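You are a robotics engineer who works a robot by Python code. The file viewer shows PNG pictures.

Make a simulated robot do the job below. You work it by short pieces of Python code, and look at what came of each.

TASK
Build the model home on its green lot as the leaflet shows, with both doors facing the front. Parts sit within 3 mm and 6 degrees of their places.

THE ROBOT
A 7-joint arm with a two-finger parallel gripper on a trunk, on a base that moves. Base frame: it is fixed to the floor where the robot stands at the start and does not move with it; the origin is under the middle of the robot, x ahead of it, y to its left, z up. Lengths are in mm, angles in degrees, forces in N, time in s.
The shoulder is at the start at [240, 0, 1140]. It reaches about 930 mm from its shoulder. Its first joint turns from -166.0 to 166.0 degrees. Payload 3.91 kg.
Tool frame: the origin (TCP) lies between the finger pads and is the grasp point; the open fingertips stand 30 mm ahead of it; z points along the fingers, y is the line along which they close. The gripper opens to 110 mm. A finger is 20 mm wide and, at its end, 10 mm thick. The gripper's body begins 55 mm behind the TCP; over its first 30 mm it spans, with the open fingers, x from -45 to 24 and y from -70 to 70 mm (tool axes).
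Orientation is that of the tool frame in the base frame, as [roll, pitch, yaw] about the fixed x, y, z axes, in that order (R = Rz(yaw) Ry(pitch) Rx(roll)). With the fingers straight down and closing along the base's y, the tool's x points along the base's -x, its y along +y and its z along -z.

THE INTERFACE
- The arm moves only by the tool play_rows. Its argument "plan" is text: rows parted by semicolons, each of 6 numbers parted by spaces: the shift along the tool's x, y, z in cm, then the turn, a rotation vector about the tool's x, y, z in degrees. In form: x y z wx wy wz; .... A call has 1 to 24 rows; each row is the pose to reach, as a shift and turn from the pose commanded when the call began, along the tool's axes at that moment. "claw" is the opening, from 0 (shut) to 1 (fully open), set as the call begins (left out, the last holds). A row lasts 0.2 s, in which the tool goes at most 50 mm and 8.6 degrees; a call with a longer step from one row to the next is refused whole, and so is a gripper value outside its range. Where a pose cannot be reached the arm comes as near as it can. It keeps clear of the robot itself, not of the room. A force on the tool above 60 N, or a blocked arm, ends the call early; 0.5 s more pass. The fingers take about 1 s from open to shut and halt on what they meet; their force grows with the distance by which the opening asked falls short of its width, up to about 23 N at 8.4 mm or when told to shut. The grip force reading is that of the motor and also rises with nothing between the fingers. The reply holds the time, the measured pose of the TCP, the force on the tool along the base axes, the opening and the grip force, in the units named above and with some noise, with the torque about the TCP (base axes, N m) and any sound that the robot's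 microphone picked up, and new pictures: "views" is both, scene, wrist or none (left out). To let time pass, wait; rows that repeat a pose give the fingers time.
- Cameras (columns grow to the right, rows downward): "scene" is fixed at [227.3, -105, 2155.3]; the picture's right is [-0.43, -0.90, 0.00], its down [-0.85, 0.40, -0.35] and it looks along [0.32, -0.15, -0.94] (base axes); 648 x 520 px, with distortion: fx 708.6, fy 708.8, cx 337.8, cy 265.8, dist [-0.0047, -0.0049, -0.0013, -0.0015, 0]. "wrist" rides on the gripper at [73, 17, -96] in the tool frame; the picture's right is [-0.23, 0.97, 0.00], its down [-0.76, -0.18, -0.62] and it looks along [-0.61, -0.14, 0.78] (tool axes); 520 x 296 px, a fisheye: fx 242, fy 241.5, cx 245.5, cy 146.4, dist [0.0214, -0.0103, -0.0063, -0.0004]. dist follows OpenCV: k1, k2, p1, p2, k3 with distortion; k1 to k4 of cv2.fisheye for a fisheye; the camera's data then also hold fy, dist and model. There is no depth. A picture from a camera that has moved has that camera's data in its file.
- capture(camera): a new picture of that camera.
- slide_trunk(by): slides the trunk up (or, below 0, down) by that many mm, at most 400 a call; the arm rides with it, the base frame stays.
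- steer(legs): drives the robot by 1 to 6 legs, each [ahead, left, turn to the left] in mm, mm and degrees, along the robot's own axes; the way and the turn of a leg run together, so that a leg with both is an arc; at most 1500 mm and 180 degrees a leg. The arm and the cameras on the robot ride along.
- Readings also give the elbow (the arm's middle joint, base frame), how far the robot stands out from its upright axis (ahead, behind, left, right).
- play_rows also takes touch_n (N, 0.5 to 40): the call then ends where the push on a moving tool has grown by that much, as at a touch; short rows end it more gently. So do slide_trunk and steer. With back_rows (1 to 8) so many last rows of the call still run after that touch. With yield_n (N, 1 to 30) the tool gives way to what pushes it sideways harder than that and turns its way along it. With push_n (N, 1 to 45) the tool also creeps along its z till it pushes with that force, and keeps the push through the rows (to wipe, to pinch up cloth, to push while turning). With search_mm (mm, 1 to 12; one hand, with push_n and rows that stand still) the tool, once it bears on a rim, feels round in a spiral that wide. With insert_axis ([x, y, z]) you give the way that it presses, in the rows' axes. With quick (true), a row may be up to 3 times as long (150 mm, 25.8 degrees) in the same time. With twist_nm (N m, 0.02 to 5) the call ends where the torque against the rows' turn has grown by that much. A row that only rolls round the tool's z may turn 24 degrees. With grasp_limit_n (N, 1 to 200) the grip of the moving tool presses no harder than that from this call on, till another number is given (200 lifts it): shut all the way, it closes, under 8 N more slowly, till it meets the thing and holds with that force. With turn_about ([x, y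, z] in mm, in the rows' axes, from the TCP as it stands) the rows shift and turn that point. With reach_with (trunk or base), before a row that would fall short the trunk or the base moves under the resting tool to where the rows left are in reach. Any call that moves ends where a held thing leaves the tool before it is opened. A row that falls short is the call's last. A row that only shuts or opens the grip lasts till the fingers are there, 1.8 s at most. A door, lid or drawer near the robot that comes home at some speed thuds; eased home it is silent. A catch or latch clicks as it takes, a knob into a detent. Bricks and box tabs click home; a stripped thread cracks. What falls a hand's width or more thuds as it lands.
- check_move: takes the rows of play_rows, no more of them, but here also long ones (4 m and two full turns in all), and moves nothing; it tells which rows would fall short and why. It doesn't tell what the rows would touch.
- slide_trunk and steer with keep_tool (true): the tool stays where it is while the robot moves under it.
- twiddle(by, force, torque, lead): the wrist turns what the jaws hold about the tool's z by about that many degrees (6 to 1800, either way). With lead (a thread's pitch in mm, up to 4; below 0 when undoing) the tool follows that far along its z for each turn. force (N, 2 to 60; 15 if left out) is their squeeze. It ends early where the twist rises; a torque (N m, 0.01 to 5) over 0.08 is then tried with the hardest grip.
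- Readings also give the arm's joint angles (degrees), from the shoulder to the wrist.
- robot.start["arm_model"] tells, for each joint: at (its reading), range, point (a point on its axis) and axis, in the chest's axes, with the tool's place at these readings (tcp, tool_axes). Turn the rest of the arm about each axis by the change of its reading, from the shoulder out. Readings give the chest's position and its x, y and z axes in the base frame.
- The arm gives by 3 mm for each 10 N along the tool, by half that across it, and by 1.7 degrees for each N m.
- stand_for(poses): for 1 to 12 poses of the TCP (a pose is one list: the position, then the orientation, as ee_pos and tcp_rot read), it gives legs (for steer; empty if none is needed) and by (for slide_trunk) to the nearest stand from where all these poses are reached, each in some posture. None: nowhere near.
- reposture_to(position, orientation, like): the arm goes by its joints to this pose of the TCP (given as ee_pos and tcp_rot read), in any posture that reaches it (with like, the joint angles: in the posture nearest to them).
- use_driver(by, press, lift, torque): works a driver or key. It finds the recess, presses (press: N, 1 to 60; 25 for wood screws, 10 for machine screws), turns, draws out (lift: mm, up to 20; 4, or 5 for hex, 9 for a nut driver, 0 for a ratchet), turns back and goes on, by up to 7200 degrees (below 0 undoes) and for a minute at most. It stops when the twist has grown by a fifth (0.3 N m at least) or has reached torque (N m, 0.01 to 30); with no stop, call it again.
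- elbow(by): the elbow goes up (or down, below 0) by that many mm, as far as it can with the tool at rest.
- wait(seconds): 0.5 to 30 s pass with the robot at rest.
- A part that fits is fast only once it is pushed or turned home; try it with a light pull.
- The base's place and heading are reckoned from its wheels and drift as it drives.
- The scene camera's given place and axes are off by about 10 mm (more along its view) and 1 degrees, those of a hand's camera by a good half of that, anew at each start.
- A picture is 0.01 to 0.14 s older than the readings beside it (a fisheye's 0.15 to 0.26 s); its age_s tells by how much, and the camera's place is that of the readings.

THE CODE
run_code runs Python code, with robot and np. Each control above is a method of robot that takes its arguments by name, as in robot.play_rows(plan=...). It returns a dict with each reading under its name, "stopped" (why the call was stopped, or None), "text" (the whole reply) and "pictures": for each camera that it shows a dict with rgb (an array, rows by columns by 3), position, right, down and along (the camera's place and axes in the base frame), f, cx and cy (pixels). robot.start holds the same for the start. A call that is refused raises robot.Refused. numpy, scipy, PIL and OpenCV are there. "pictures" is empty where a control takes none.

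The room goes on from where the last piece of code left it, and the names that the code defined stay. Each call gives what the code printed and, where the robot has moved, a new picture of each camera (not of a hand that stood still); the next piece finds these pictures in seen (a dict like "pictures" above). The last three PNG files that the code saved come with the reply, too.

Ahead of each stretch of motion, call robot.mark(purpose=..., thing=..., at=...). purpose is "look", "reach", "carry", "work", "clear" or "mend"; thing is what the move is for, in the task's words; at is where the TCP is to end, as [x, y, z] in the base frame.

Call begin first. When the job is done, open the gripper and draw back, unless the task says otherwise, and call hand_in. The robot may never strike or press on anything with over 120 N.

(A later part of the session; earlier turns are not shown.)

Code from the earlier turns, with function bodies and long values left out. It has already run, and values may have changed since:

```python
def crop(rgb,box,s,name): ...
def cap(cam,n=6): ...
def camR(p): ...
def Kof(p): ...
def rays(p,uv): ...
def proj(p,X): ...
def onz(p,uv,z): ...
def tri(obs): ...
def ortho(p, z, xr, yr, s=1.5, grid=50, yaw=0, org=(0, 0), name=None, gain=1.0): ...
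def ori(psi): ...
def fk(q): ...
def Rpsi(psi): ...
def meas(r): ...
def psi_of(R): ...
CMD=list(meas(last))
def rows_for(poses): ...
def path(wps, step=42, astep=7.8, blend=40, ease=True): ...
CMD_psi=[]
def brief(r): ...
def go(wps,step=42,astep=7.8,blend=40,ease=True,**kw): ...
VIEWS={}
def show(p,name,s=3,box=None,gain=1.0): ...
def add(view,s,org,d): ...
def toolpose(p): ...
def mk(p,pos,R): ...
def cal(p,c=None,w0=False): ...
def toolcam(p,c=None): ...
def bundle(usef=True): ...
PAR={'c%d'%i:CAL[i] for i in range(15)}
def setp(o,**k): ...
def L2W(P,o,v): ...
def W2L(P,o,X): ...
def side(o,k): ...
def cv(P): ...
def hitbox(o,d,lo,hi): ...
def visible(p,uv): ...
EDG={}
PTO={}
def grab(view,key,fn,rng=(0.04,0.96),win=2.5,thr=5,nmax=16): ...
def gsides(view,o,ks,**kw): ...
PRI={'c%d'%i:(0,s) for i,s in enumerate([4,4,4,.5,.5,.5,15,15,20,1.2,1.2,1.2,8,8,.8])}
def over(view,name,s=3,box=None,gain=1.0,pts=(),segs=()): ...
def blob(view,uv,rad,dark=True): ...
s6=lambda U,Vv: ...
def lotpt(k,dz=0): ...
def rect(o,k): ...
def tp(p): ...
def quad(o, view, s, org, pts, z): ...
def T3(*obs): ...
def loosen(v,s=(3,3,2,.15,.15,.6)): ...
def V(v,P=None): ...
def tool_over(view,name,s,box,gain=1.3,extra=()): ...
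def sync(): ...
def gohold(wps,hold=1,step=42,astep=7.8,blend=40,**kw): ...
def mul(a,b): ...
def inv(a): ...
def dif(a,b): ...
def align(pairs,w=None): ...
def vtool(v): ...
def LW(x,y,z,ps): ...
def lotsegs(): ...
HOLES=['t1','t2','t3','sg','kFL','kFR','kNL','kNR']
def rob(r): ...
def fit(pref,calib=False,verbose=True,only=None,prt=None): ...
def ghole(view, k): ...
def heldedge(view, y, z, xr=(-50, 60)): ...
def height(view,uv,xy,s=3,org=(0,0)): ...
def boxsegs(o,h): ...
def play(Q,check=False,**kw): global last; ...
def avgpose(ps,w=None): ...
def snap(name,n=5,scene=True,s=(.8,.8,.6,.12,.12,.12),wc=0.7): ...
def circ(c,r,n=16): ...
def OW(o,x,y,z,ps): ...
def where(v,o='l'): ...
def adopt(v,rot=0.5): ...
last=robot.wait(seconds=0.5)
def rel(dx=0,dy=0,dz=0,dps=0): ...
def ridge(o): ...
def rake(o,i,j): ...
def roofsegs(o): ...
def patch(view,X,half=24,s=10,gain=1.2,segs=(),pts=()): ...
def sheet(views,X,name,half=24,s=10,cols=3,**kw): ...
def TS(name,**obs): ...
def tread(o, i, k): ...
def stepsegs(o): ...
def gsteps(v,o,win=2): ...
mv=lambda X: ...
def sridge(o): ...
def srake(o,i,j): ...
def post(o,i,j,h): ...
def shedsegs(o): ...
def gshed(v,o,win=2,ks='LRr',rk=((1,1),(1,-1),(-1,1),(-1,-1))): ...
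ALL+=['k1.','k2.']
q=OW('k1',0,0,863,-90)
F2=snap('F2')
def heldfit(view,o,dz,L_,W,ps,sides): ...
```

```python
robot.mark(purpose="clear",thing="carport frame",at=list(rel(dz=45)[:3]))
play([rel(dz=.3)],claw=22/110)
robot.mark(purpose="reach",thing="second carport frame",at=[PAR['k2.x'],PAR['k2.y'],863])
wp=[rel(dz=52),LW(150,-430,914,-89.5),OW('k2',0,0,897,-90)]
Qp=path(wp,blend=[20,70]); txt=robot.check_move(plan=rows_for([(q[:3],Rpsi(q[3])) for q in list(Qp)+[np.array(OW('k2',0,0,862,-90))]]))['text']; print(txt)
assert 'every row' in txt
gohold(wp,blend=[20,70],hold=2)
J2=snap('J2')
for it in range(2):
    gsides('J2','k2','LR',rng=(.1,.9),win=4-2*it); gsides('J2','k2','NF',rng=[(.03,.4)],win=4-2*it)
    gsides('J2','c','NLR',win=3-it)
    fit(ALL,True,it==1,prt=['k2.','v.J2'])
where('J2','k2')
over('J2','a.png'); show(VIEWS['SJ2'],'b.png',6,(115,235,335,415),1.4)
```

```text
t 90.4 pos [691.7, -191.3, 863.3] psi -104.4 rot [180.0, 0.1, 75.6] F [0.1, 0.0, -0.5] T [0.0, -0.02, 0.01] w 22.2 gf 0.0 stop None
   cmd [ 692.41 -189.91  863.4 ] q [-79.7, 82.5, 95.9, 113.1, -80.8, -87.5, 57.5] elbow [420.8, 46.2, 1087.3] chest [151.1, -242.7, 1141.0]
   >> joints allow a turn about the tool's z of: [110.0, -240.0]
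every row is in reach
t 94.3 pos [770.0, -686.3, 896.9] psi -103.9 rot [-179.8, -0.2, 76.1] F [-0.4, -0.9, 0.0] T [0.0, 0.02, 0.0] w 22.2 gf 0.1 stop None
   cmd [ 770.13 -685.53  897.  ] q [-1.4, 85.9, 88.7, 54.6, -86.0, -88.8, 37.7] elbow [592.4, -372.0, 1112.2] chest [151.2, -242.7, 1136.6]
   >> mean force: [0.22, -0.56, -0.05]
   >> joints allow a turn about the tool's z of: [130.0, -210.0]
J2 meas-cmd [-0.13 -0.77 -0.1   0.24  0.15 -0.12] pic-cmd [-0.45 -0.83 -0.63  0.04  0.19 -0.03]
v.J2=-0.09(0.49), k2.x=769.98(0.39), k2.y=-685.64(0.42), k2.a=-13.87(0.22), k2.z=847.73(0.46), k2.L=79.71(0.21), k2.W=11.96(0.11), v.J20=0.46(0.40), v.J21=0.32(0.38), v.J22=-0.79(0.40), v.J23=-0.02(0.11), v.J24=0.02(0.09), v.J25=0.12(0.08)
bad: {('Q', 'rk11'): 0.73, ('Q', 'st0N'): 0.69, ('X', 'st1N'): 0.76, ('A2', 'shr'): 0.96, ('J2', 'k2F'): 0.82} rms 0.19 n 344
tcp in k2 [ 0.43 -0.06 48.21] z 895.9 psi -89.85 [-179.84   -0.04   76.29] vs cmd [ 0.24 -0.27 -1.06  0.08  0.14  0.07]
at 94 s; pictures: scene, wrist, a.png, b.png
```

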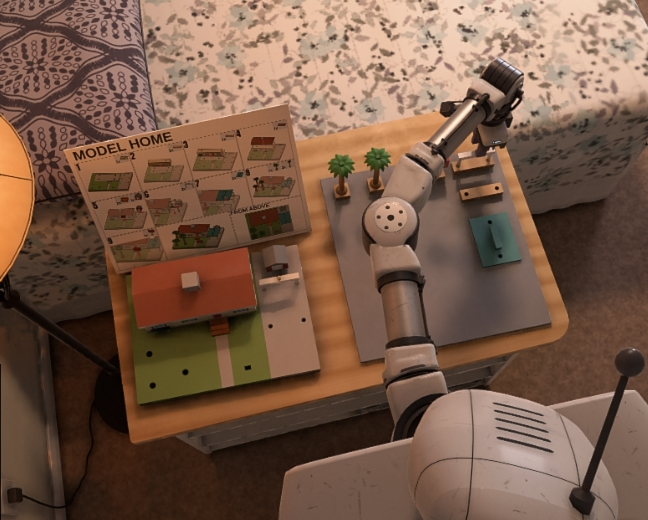

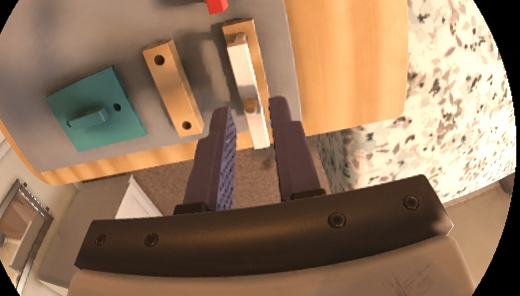

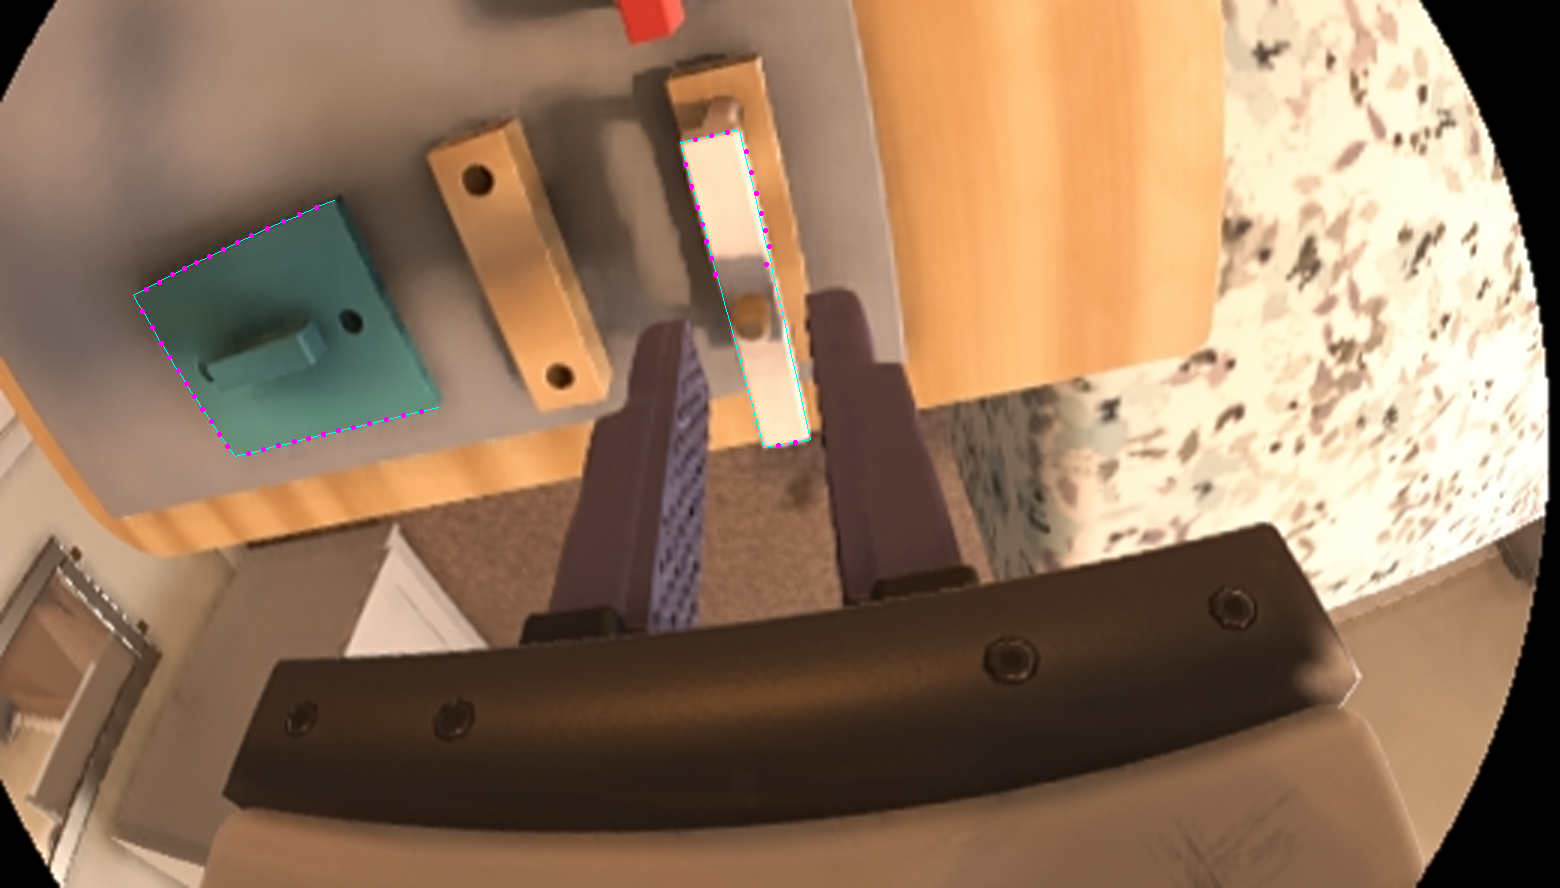

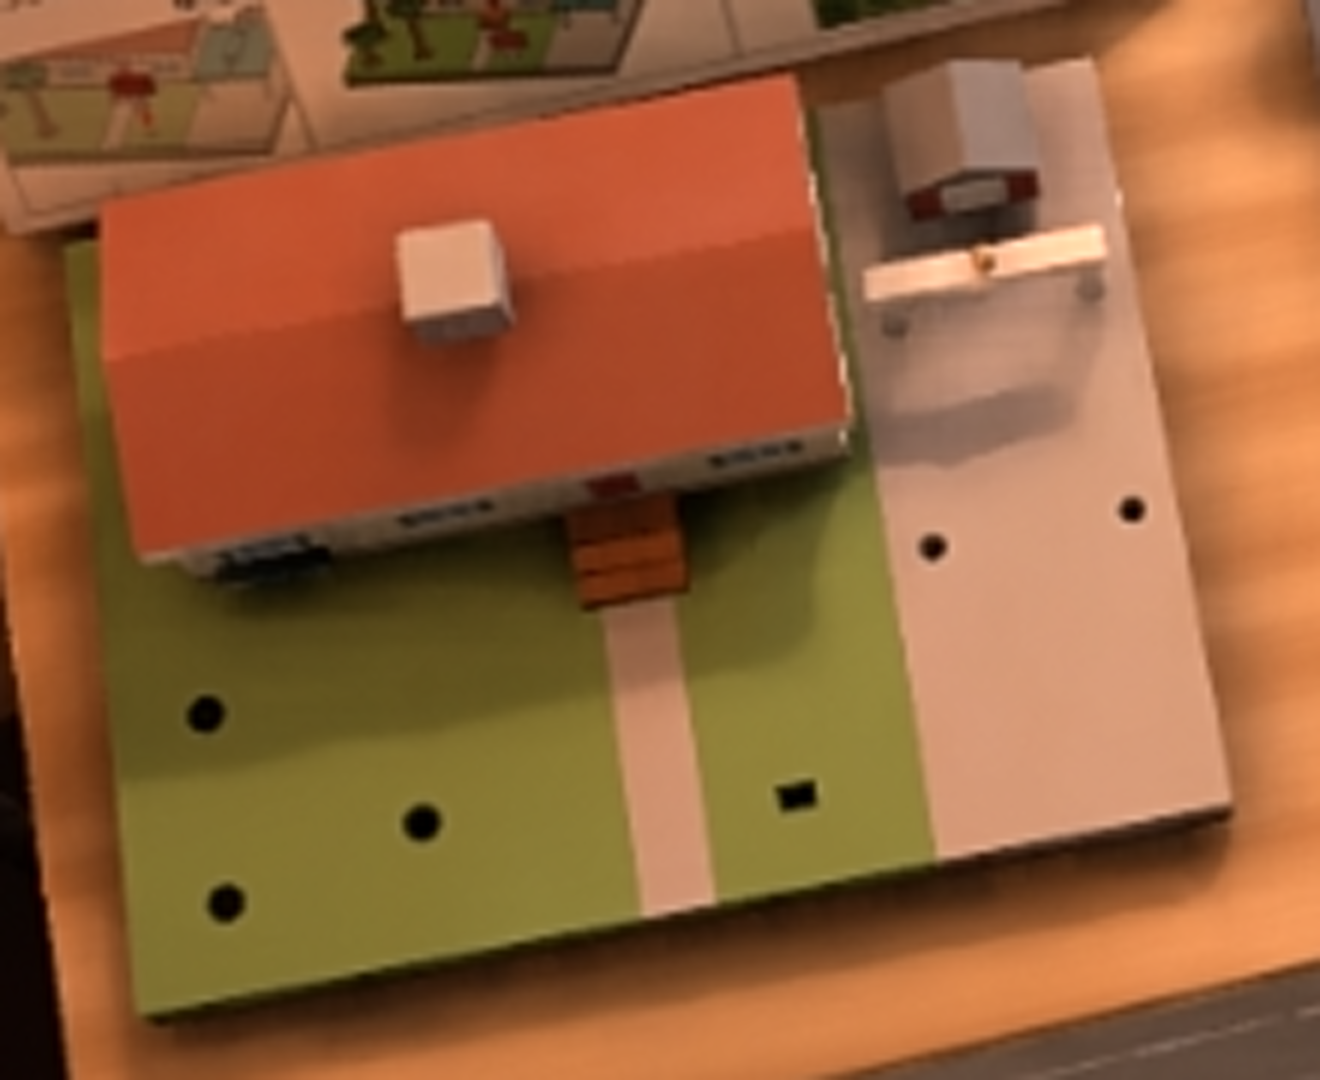

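```python
def chain(pre,wps,hold=2,**kw):
    keep=list(CMD),list(CMD_psi)
    CMD[:]=[np.array(pre[-1][:3],float),Rpsi(pre[-1][3])]; CMD_psi[:]=[pre[-1][3]]
    try: Q=path(wps,**kw)
    finally: CMD[:],CMD_psi[:]=keep
    return np.r_[np.array(pre,float),Q,[Q[-1]]*hold] if hold else np.r_[np.array(pre,float),Q]
adopt('J2')
q=OW('k2',-.3,0,863,-90)
go([q],step=16)
play([q],claw=0)
K2=snap('K2')
if 10<last['gripper_width']<13:
    robot.mark(purpose="carry",thing="second carport frame",at=list(LW(-30,-131,863,0)[:3]))
    play(chain([rel(dz=6),rel(dz=16)],[rel(dz=46),LW(170,-570,908,-89.5),LW(-28,-230,902,-90),LW(-29.7,-133,888,-90)],blend=[15,40,70]))
    L2=snap('L2')
    heldfit('K2','kh',-16,79.7,11.8,-90,[('LR',(.15,.85)),('NF',(.03,.3))]) if not [EDG.pop(k) for k in list(EDG) if k[0]=='G2'] is None else None
    for it in range(2):
        ghole('L2','sg')
        gsides('L2','l','R',rng=(.03,.55),win=4-2*it); gsides('L2','l','N',rng=(.55,.97),win=4-2*it); grab('L2','drvL',rect('drv','L'),rng=(.03,.45),thr=2,win=4-2*it)
        fit(ALL,True,it==1,prt=['v.L2'])
    where('L2')
    over('L2','a.png',segs=lotsegs(),pts=[lotpt(k)(PAR) for k in HOLES])
```

```text
t 95.5 pos [769.7, -685.2, 863.3] psi -103.9 rot [-179.8, -0.2, 76.1] F [-0.6, -0.5, -1.0] T [-0.01, -0.01, 0.0] w 22.2 gf 0.1 stop None
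   cmd [ 769.69 -685.57  863.  ] q [-1.1, 83.1, 89.3, 53.8, -84.1, -86.7, 38.1] elbow [588.1, -373.6, 1096.9] chest [151.3, -242.8, 1136.6]
   >> joints allow a turn about the tool's z of: [130.0, -210.0]
t 96.2 pos [769.8, -685.2, 863.3] psi -103.9 rot [-179.8, -0.2, 76.1] F [0.4, -0.1, 0.8] T [-0.03, 0.0, 0.02] w 11.1 gf 22.9 stop None
   cmd [ 769.69 -685.57  863.  ] q [-1.1, 83.1, 89.3, 53.8, -84.1, -86.7, 38.1] elbow [588.1, -373.6, 1096.9] chest [151.3, -242.7, 1136.6]
   >> mean force: [0.27, -0.32, -0.15]
   >> joints allow a turn about the tool's z of: [130.0, -210.0]
K2 meas-cmd [ 0.11  0.37  0.3   0.24  0.15 -0.03] pic-cmd [-1.61 -1.02  0.55  0.2   0.13  0.05]
t 100.3 pos [613.0, -172.0, 887.7] psi -104.4 rot [-179.8, 0.0, 75.6] F [-1.0, -1.1, 0.1] T [0.03, -0.01, 0.03] w 11.0 gf 22.6 stop None
   cmd [ 614.48 -171.8   888.  ] q [-91.3, 85.6, 95.6, 127.6, -83.3, -88.4, 54.9] elbow [354.9, 77.8, 1111.4] chest [151.9, -242.6, 1140.4]
   >> mean force: [0.48, 0.5, -0.19]
   >> joints allow a turn about the tool's z of: [110.0, -230.0]
L2 meas-cmd [-1.48 -0.2  -0.3   0.05  0.19  0.12] pic-cmd [-1.1   0.66  0.14  0.02  0.28  0.14]
kh.x=769.85(0.48), kh.y=-685.58(0.22), kh.a=-13.67(0.96), kh.z=847.72(0.49), kh.L=79.70(0.15), kh.W=12.13(0.12)
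bad: {} rms 0.37 n 3
tcp in kh [-0.64 -0.39 15.59] z 863.3 psi -90.19 [-179.86   -0.13   76.14] vs cmd [-0.56 -0.24  0.32  0.16  0.1   0.01]
L2 sg off [1.96 2.65] dia 15.1
L2 sg off [1.18 2.69] dia 15.2
v.L2=-0.56(0.32), v.L20=-0.30(0.44), v.L21=0.32(0.33), v.L22=0.10(0.42), v.L23=-0.01(0.11), v.L24=0.01(0.11), v.L25=0.09(0.10)
bad: {('Q', 'rk11'): 0.73, ('Q', 'st0N'): 0.69, ('X', 'st1N'): 0.76, ('A2', 'shr'): 0.95, ('J2', 'k2F'): 0.83, ('L2', 'sg'): 2.6} rms 0.20 n 348
tcp in l [ -31.02 -132.83   86.49] z 888.0 psi -89.80 [-179.81    0.03   75.67] vs cmd [-1.26  0.49  0.04  0.01  0.19  0.19]
at 100 s; pictures: scene, wrist, a.png
```

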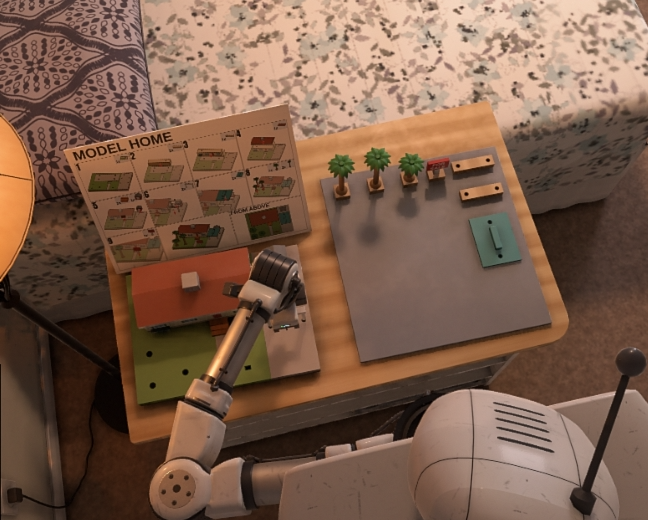

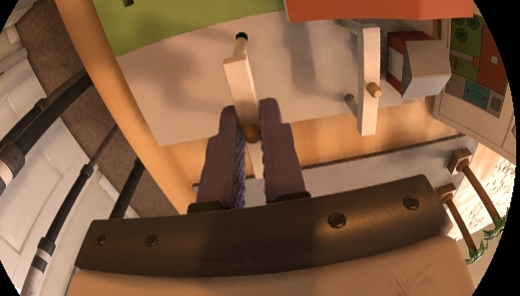

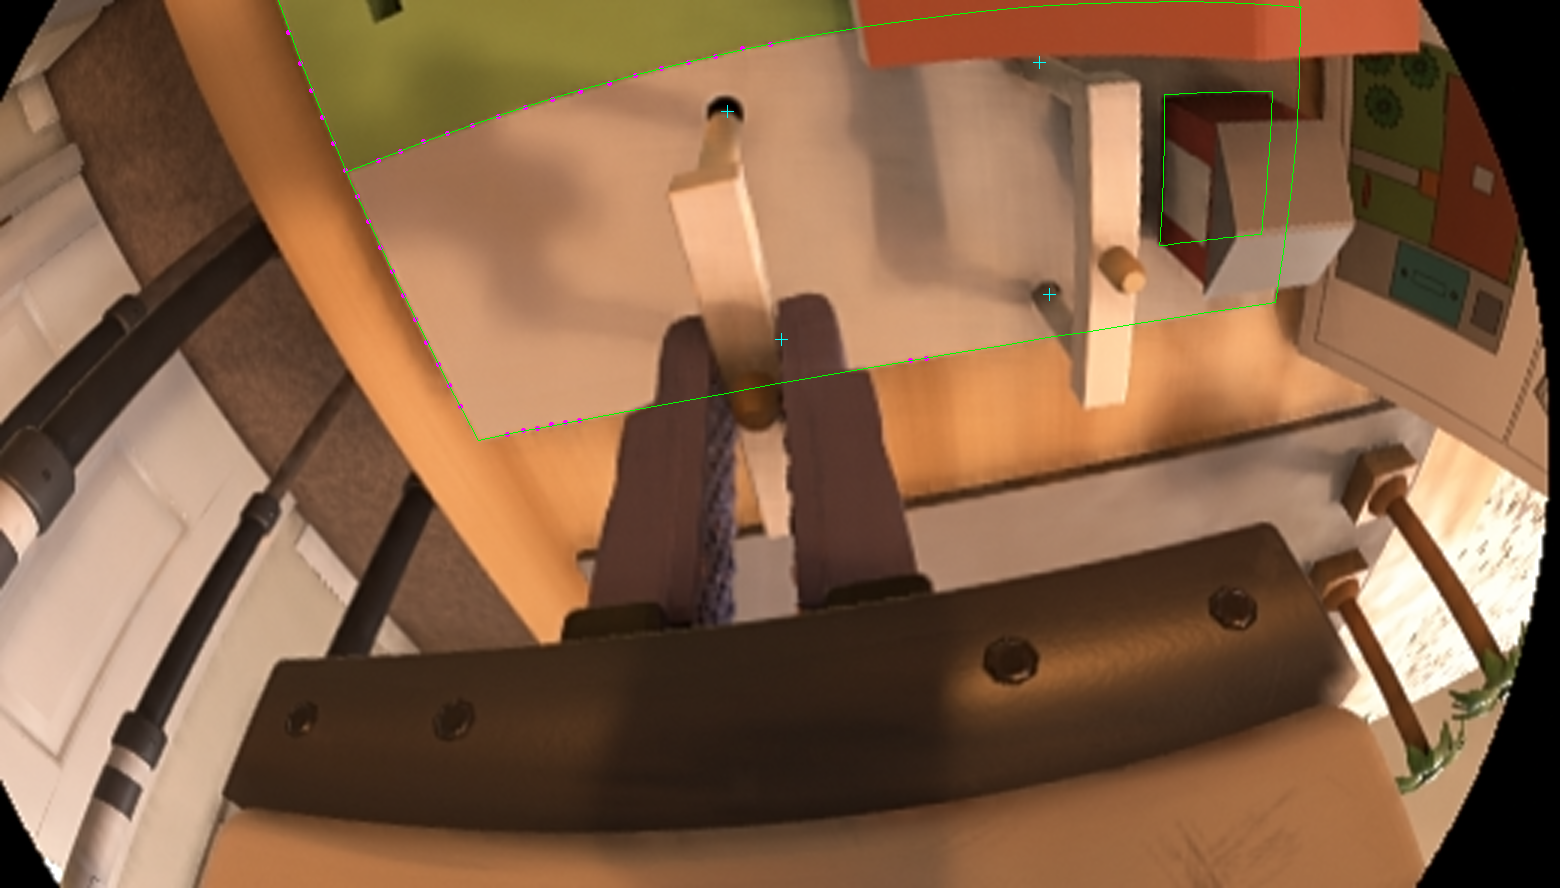

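```python
PTO.pop(('L2','sg'))
q=LW(50,-131.1,0,0); setp('kb',x=q[0],y=q[1],a=PAR['l.a'],z=847.6,L=79.7,W=11.9); PRI['kb.L']=(79.7,.15); PRI['kb.W']=(11.9,.15); ALL.append('kb.')
for it in range(2):
    gsides('L2','kb','LR',rng=(.1,.9),win=2.5-it); gsides('L2','kb','NF',rng=[(.03,.4),(.7,.97)],win=2.5-it)
    gsides('SJ2','kb','LR',win=1); gsides('SJ2','kb','NF',win=1,rng=[(.04,.4),(.62,.96)])
    fit(ALL,True,it==1,prt=['v.L2','kb.'])
where('L2'); print(W2L(PAR,'l',L2W(PAR,'kb',(0,0,0))))
adopt('L2')
r=play([LW(-29.9,-131.5,z,-90) for z in (883.5,879,875,872,868,864,860)],touch_n=4)
M2=snap('M2')
over('M2','a.png',gain=1.1,segs=lotsegs(),pts=[lotpt(k)(PAR) for k in HOLES])
```

```text
v.L2=-0.59(0.32), v.L20=0.39(0.32), v.L21=0.40(0.30), v.L22=0.64(0.30), v.L23=-0.02(0.10), v.L24=0.03(0.11), v.L25=0.07(0.09), kb.x=691.82(0.29), kb.y=-190.97(0.28), kb.a=-14.37(0.21), kb.z=847.30(0.65), kb.L=79.73(0.13), kb.W=11.80(0.11)
bad: {('Q', 'rk11'): 0.73, ('Q', 'st0N'): 0.68, ('X', 'st1N'): 0.76, ('A2', 'shr'): 0.96, ('J2', 'k2F'): 0.83} rms 0.19 n 355
tcp in l [ -30.39 -132.55   87.07] z 888.6 psi -89.84 [-179.8     0.04   75.64] vs cmd [-0.57  0.58  0.58  0.01  0.21  0.17]
[  49.98 -132.13   45.78]
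t 102.4 pos [614.6, -170.8, 863.8] psi -104.9 rot [179.7, 0.0, 75.1] F [0.5, -0.7, 1.2] T [-0.02, 0.05, 0.03] w 11.0 gf 23.1 stop stopped in row 7: the force on the tool changed by as much as was asked; the commanded pose now lies on the row's line, as far along as the tool got
   cmd [ 614.65 -170.34  863.74] q [-91.7, 83.7, 98.8, 127.0, -79.5, -86.6, 55.8] elbow [349.6, 78.1, 1093.6] chest [151.8, -242.6, 1140.3]
   >> joints allow a turn about the tool's z of: [110.0, -230.0]
   >> stopped in row 7: the force on the tool changed by as much as was asked; the commanded pose now lies on the row's line, as far along as the tool got
M2 meas-cmd [-0.05 -0.46  0.06 -0.08 -0.29 -0.38] pic-cmd [-1.04 -0.88 -0.07 -0.2  -0.27 -0.21]
at 102 s; pictures: scene, wrist, a.png
```

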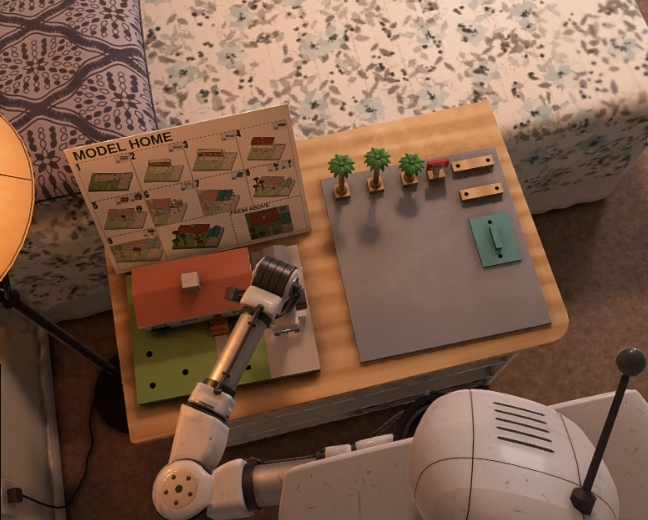

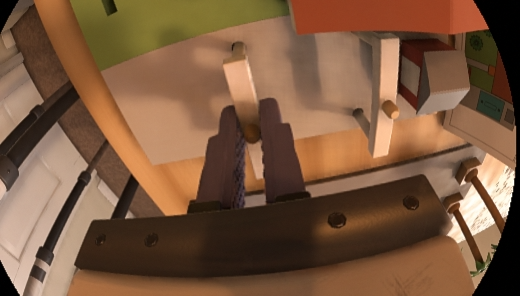

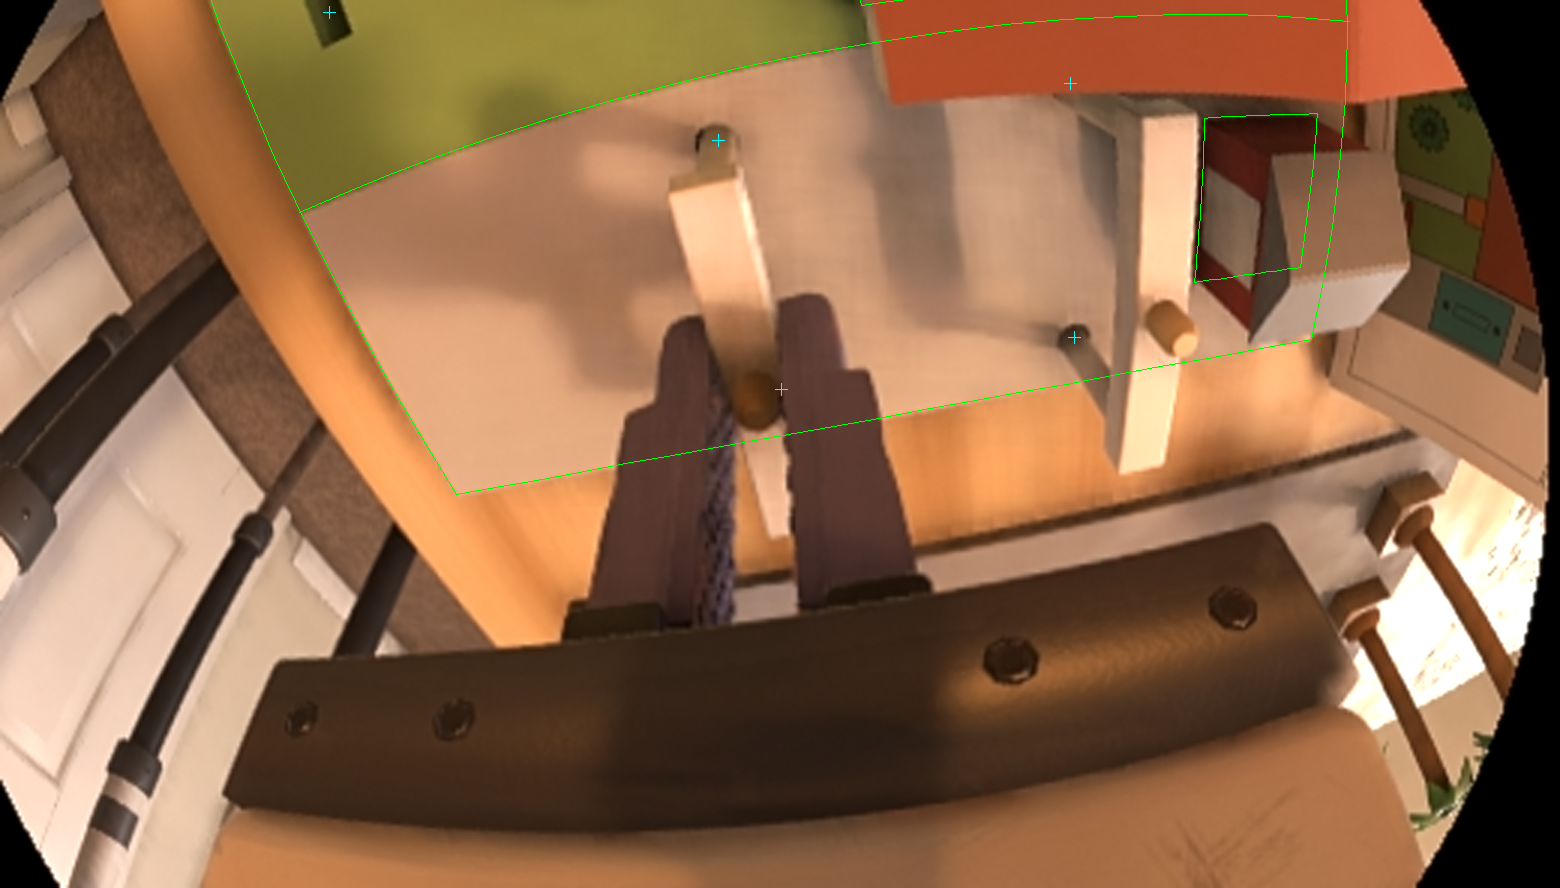

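```python
print(T3(('A2',(860,503)),('X',(357,474))),T3(('X',(495,475)),('Y',(447,583)),('E2',(486,316))))
robot.mark(purpose="clear",thing="second carport frame",at=list(rel(dz=40)[:3]))
play([rel(dz=.4)],claw=24/110)
robot.mark(purpose="reach",thing="carport roof",at=[PAR['c.x'],PAR['c.y'],827])
gohold([rel(dz=50),OW('c',0,35,890,-3),OW('c',0,0,862,0)],blend=[18,35],hold=2)
N2=snap('N2')
setp('hd',x=PAR['c.x'],y=PAR['c.y'],a=PAR['c.a'],z=805,L=12,W=48)
for it in range(2):
    gsides('N2','c','NFLR',win=3-it)
    fit(ALL,True,it==1,prt=['c.','v.N2'])
where('N2','c')
over('N2','a.png',segs=boxsegs('hd',13)+circ(L2W(PAR,'c',(40,0,0)),4.5)+circ(L2W(PAR,'c',(-40,0,0)),4.5)); show(VIEWS['SN2'],'b.png',6,(115,235,335,415),1.4)
```

```text
(array([ 569.69, -643.17,  803.54]), [array([-0.8,  0.8]), array([-0.5, -1. ])]) (array([ 617.5 , -654.67,  802.59]), [array([-0.1,  0.2]), array([ 1. , -0.3]), array([-0.7,  0.2])])
t 103.2 pos [616.1, -171.6, 863.0] psi -104.9 rot [179.8, 0.0, 75.1] F [-0.9, -0.7, 0.7] T [0.01, 0.02, -0.01] w 23.9 gf 0.1 stop None
   cmd [ 614.65 -170.34  864.14] q [-91.5, 83.7, 98.8, 126.8, -79.6, -86.7, 55.8] elbow [354.0, 78.4, 1093.2] chest [151.9, -242.5, 1140.4]
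   >> joints allow a turn about the tool's z of: [110.0, -230.0]
t 106.8 pos [592.9, -643.0, 862.2] psi -14.1 rot [179.8, 0.0, 165.9] F [0.2, -0.2, 0.2] T [-0.02, 0.0, 0.01] w 23.9 gf 0.1 stop None
   cmd [ 595.02 -642.81  862.  ] q [-16.0, 76.6, 89.5, 99.8, -76.9, -92.8, -82.4] elbow [602.7, -280.5, 1057.4] chest [151.9, -242.5, 1140.8]
   >> mean force: [0.02, -0.38, -0.55]
   >> joints allow a turn about the tool's z of: [250.0, -100.0]
N2 meas-cmd [-2.12 -0.19  0.2   0.19 -0.05 -0.25] pic-cmd [-0.1  -1.33  0.07  0.09 -0.02 -0.04]
c.x=595.20(0.32), c.y=-642.77(0.33), c.a=-13.84(0.12), c.z=791.75(0.43), c.L=83.51(0.16), c.W=111.90(0.20), v.N2=-0.18(0.25), v.N20=-1.11(0.38), v.N21=0.11(0.37), v.N22=-0.70(0.35), v.N23=0.01(0.12), v.N24=0.03(0.11), v.N25=-0.00(0.11)
bad: {('Q', 'rk11'): 0.73, ('Q', 'st0N'): 0.68, ('X', 'st1N'): 0.76, ('A2', 'shr'): 0.95, ('J2', 'k2F'): 0.83} rms 0.19 n 359
tcp in c [-1.93 -0.99 69.65] z 861.4 psi -0.12 [179.89  -0.03 166.04] vs cmd [-1.93 -0.45 -0.6   0.11 -0.   -0.11]
at 107 s; pictures: scene, wrist, a.png, b.png
```

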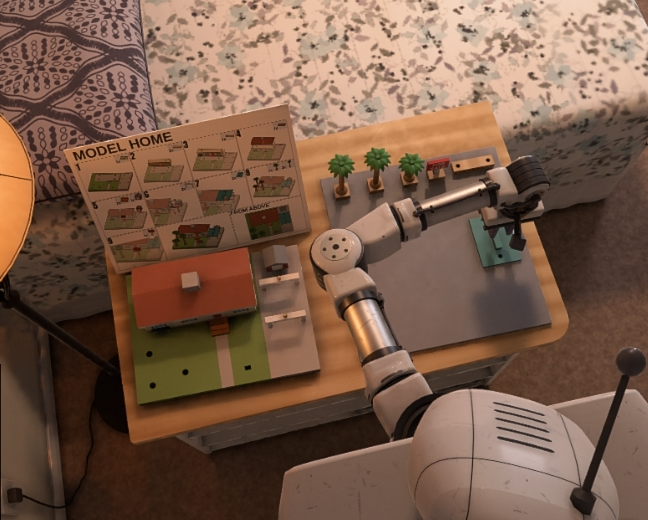

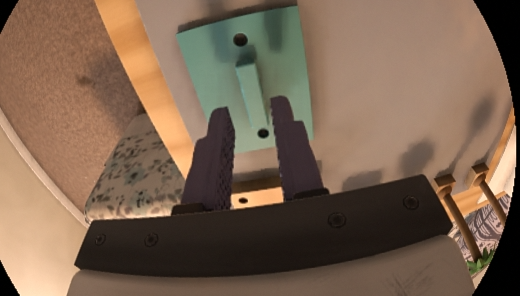

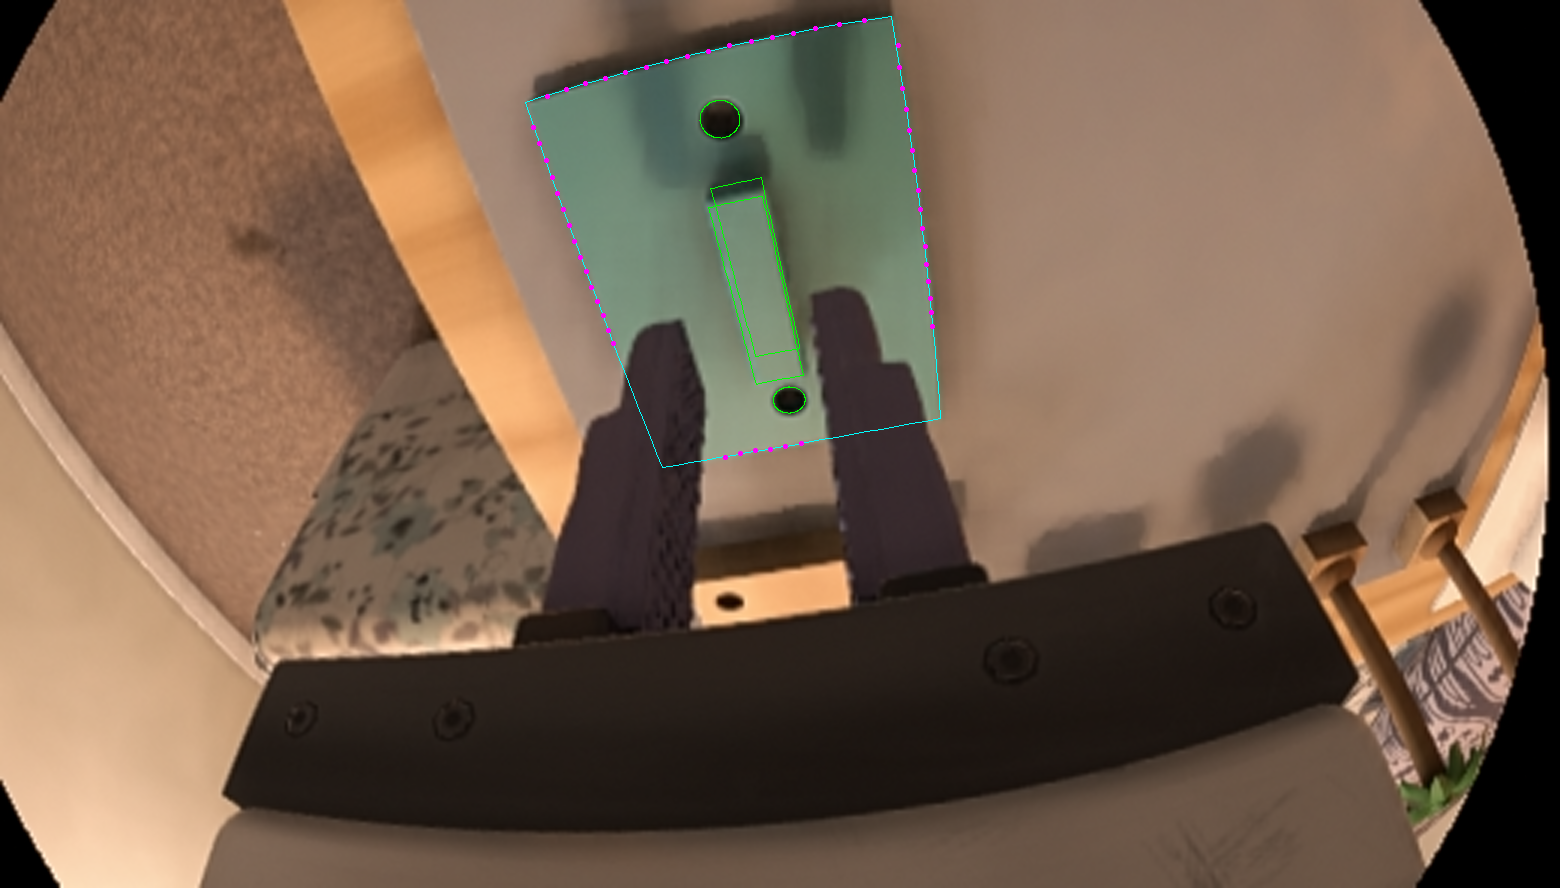

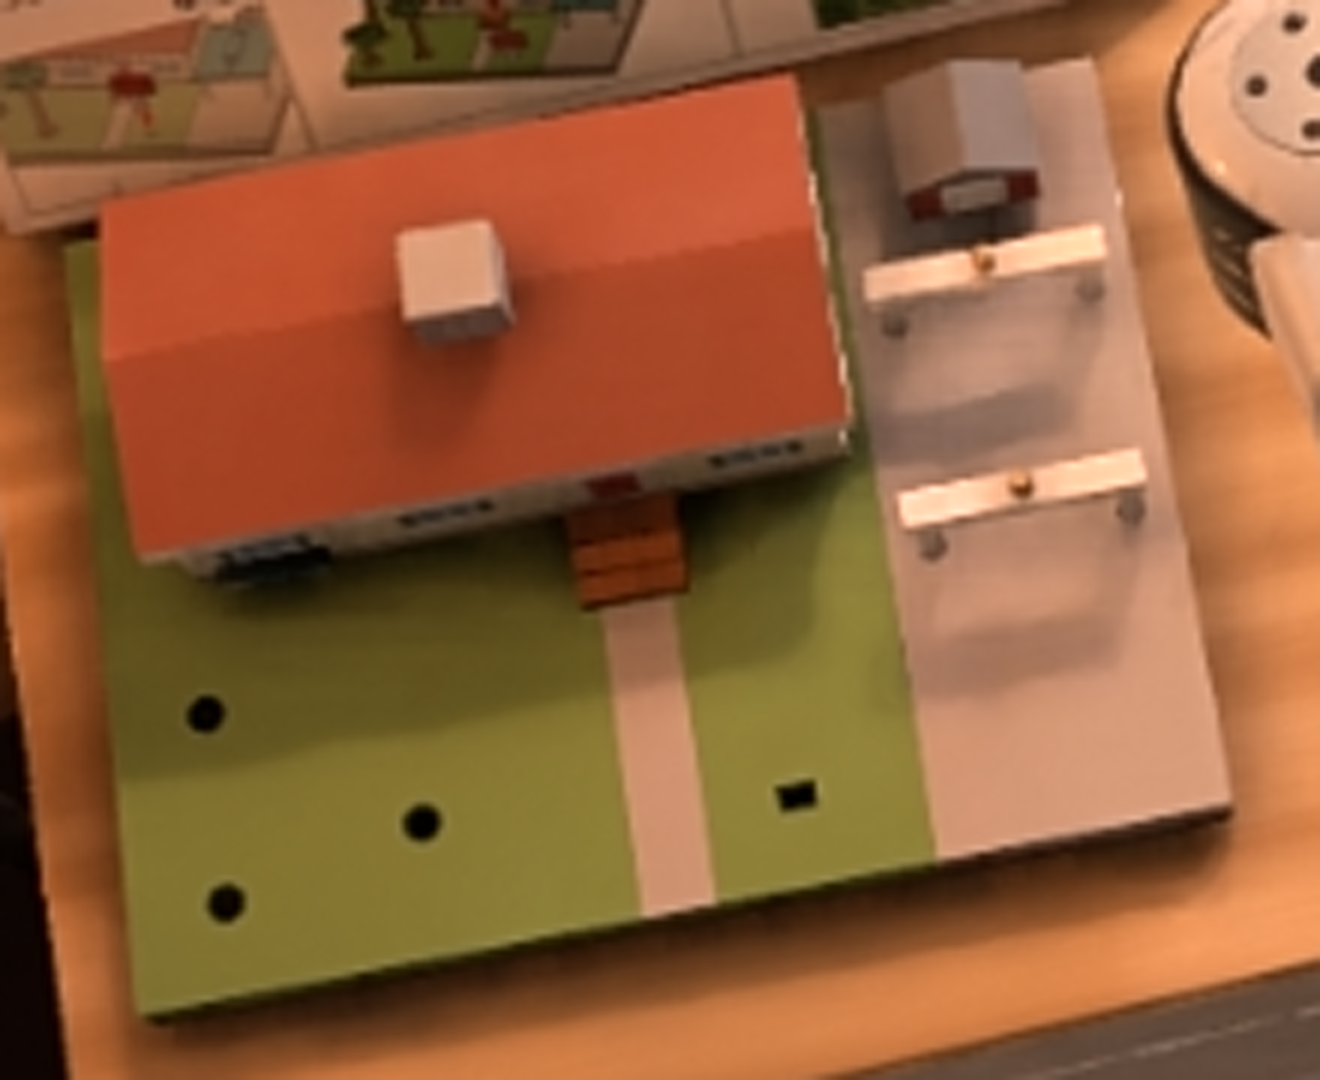

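```python
q=LW(-30,-131.1,0,0); setp('kf',x=q[0],y=q[1],a=PAR['l.a'],z=847.6,L=79.7,W=11.9); PRI['kf.L']=(79.7,.15); PRI['kf.W']=(11.9,.15); PRI['kf.z']=(847.6,.4); PRI['kb.z']=(847.6,.4); ALL.append('kf.')
for it in range(2):
    for o in ('kf','kb'): gsides('SN2',o,'LR',win=1); gsides('SN2',o,'NF',win=1,rng=[(.04,.4),(.62,.96)])
    fit(['kf.'],verbose=it==1)
adopt('N2')
q=OW('c',0,0,826.2,0)
go([q],step=16)
play([q],claw=0)
O2=snap('O2')
if 10<last['gripper_width']<13:
    robot.mark(purpose="carry",thing="carport roof",at=list(LW(10,-131,888,0)[:3]))
    gohold([rel(dy=15,dz=80),LW(12,-220,922,0),LW(10,-133,910,0)],blend=[40,60],hold=2)
    P2=snap('P2')
    heldfit('P2','cc',-34.5,83.6,111.9,0,[('NFLR',(.04,.96))])
    over('P2','a.png',segs=lotsegs()+boxsegs('kf',1)[:4]+boxsegs('kb',1)[:4],pts=[lotpt(k)(PAR) for k in HOLES])
```

```text
kf.x=615.32(0.18), kf.y=-170.27(0.16), kf.a=-14.58(0.32), kf.z=847.63(0.40), kf.L=79.76(0.14), kf.W=11.87(0.13)
bad: {} rms 0.09 n 4
t 108.0 pos [596.4, -641.9, 827.0] psi -14.1 rot [179.9, 0.0, 165.9] F [0.4, 0.4, 0.1] T [0.01, -0.02, -0.01] w 23.9 gf 0.0 stop None
   cmd [ 595.2  -642.77  826.2 ] q [-16.1, 74.7, 92.6, 98.3, -74.5, -89.8, -81.5] elbow [596.8, -281.9, 1045.2] chest [151.9, -242.6, 1140.1]
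   >> joints allow a turn about the tool's z of: [250.0, -100.0]
t 108.7 pos [596.4, -641.9, 826.8] psi -14.1 rot [179.9, 0.0, 165.9] F [0.0, -0.6, -0.8] T [-0.02, 0.01, -0.01] w 12.9 gf 23.1 stop None
   cmd [ 595.2  -642.77  826.2 ] q [-16.1, 74.7, 92.6, 98.3, -74.5, -89.8, -81.5] elbow [596.8, -281.9, 1045.2] chest [151.9, -242.6, 1140.1]
   >> mean force: [-0.01, -0.21, -0.05]
   >> joints allow a turn about the tool's z of: [250.0, -100.0]
O2 meas-cmd [ 1.2   0.87  0.6   0.1  -0.02 -0.26] pic-cmd [ 0.93 -0.11  0.66  0.01  0.03 -0.05]
t 112.2 pos [653.9, -180.4, 911.3] psi -14.6 rot [-179.8, 0.0, 165.4] F [0.0, -0.3, -0.3] T [0.01, -0.01, 0.02] w 12.9 gf 22.7 stop None
   cmd [ 652.93 -181.8   910.  ] q [-85.3, 80.9, 88.7, 120.9, -82.9, -95.6, -33.5] elbow [388.0, 62.3, 1080.4] chest [151.9, -242.6, 1140.5]
   >> mean force: [0.5, 0.47, 0.08]
   >> joints allow a turn about the tool's z of: [200.0, -140.0]
P2 meas-cmd [ 0.97  1.4   1.3  -0.19  0.05 -0.1 ] pic-cmd [ 2.49  0.39  0.76 -0.21 -0.11  0.03]
cc.x=653.13(0.14), cc.y=-180.98(0.11), cc.a=-14.59(0.18), cc.z=876.14(0.25), cc.L=83.52(0.13), cc.W=111.94(0.14)
bad: {} rms 0.20 n 4
tcp in cc [ 1.08  0.13 34.62] z 910.8 psi 0.06 [-179.86    0.06  165.48] vs cmd [ 1.28  0.66  0.76 -0.15 -0.02 -0.03]
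at 112 s; pictures: scene, wrist, a.png
```

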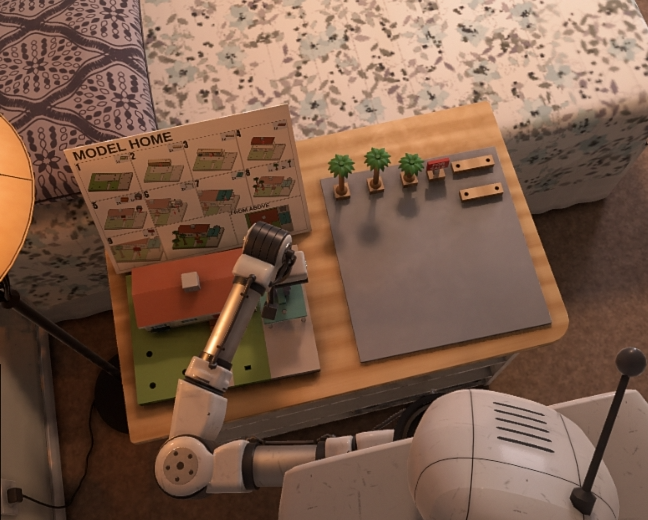

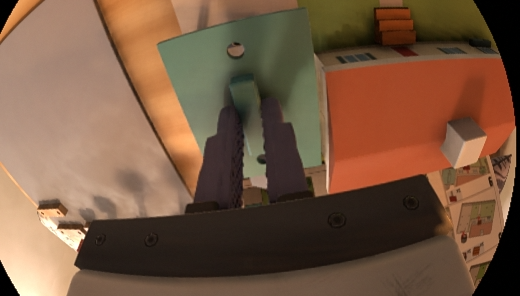

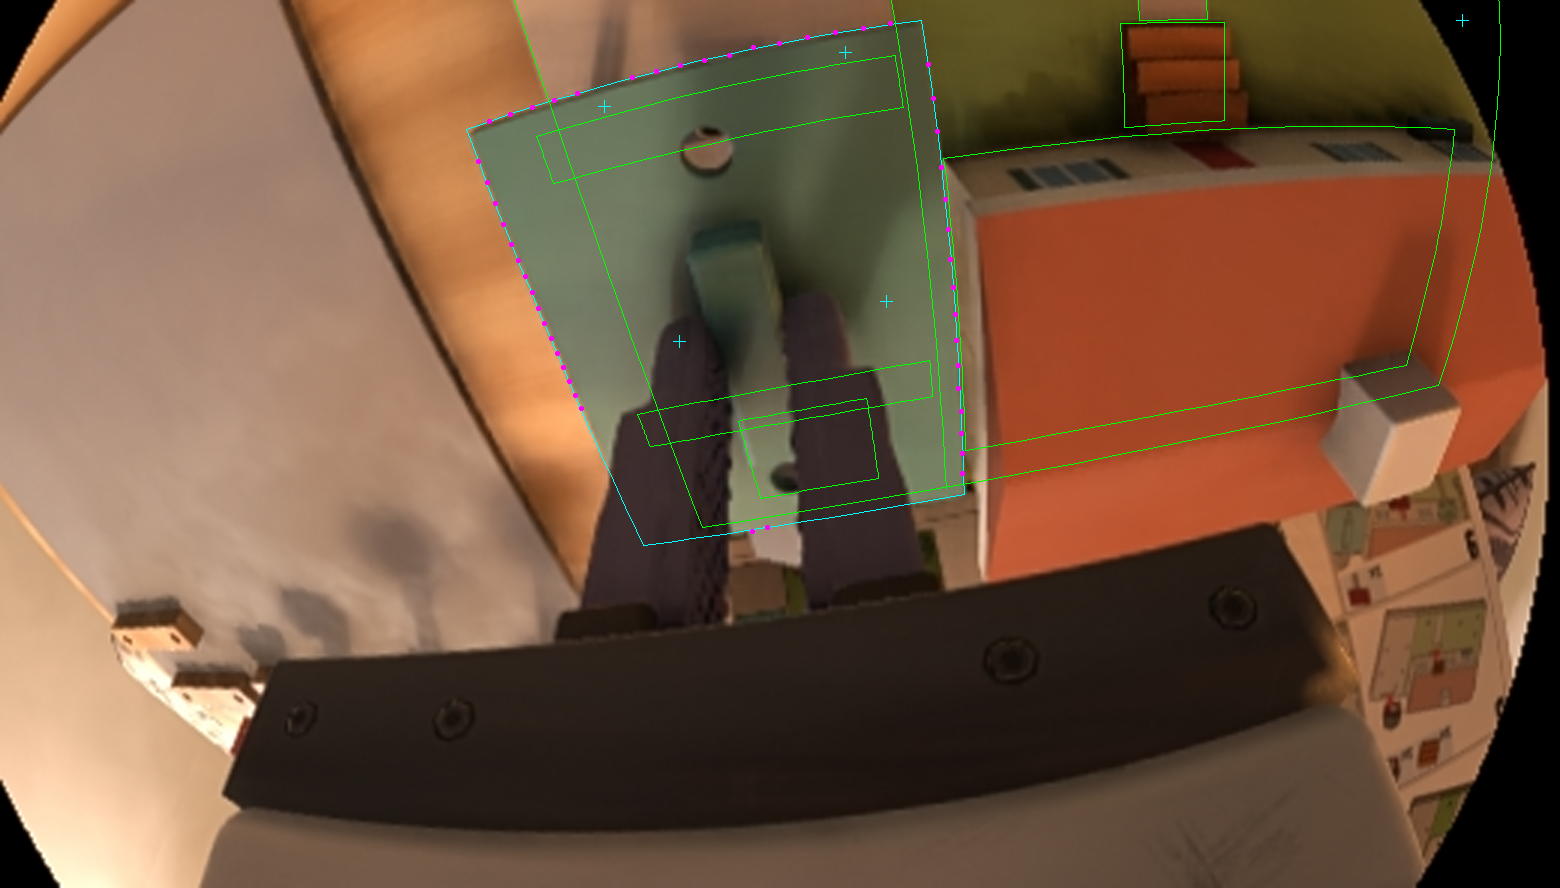

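```python
q=LW(62.2,35.7,0,0); setp('rp',x=q[0],y=q[1],a=PAR['l.a'],z=861.8,L=232.6,W=124.3,H=17.7)
for k in 'LWH': PRI['rp.'+k]=(PAR['rp.'+k],.15)
ALL+=['rp.','cc.']
for it in range(2):
    gsides('SN2','rp','F',win=1); grab('SN2','rk11',rake('rp',1,1),win=1); grab('SN2','rk-11',rake('rp',-1,1),win=1)
    gsides('H3','rp','N',rng=(.8,.98),win=2); grab('H3','rk-1-1',rake('rp',-1,-1),rng=(.15,.8),win=2); grab('H3','rk1-1',rake('rp',1,-1),win=2)
    grab('L2','rk-1-1',rake('rp',-1,-1),win=2); gsides('C2','rp','F',rng=(.5,.98),win=2)
    gsides('P2','rp','N',rng=(.3,.98),win=1.5); gsides('P2','rp','F',rng=(.6,.98),win=3-it)
    gsides('P2','l','R',rng=(.2,.36),win=3-it); grab('P2','walkR',rect('walk','R'),rng=(.9,.99),win=2)
    gsides('SP2','cc','N',rng=(.45,.95),win=1); gsides('SP2','cc','R',rng=(.05,.5),win=1)
    fit(ALL,True,it==1,prt=['rp.','cc.','v.P2'])
where('P2')
lp=lambda o:W2L(PAR,'l',L2W(PAR,o,(0,0,0)))
print('roof',lp('rp'),PAR['rp.a']-PAR['l.a'],'plate',lp('cc'),PAR['cc.a']-PAR['l.a'],'frames',lp('kf'),lp('kb'))
over('P2','a.png')
```

```text
v.P2=-0.16(0.25), v.P20=-0.30(0.33), v.P21=0.45(0.32), v.P22=0.07(0.41), v.P23=0.06(0.11), v.P24=0.01(0.11), v.P25=-0.09(0.09), cc.x=652.78(0.32), cc.y=-180.49(0.29), cc.a=-14.72(0.19), cc.z=876.19(0.39), cc.L=83.54(0.13), cc.W=111.95(0.14), rp.x=744.69(0.29), rp.y=-31.79(0.26), rp.a=-14.39(0.10), rp.z=861.45(0.41), rp.L=232.63(0.14), rp.W=124.33(0.14), rp.H=17.72(0.15)
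bad: {('Q', 'rk11'): 0.73, ('Q', 'st0N'): 0.69, ('X', 'st1N'): 0.76, ('A2', 'shr'): 0.95, ('J2', 'k2F'): 0.83} rms 0.18 n 383
tcp in l [  10.68 -131.56  109.07] z 910.8 psi -0.11 [-179.92    0.03  165.38] vs cmd [ 0.99  1.11  0.83 -0.09 -0.01 -0.12]
roof [61.26 35.32 59.68] 0.12058173860252808 plate [   9.53 -131.66   74.43] -0.21455201663648538 frames [ -29.15 -131.1    45.86] [  50.02 -131.96   45.74]
at 112 s; pictures: a.png
```

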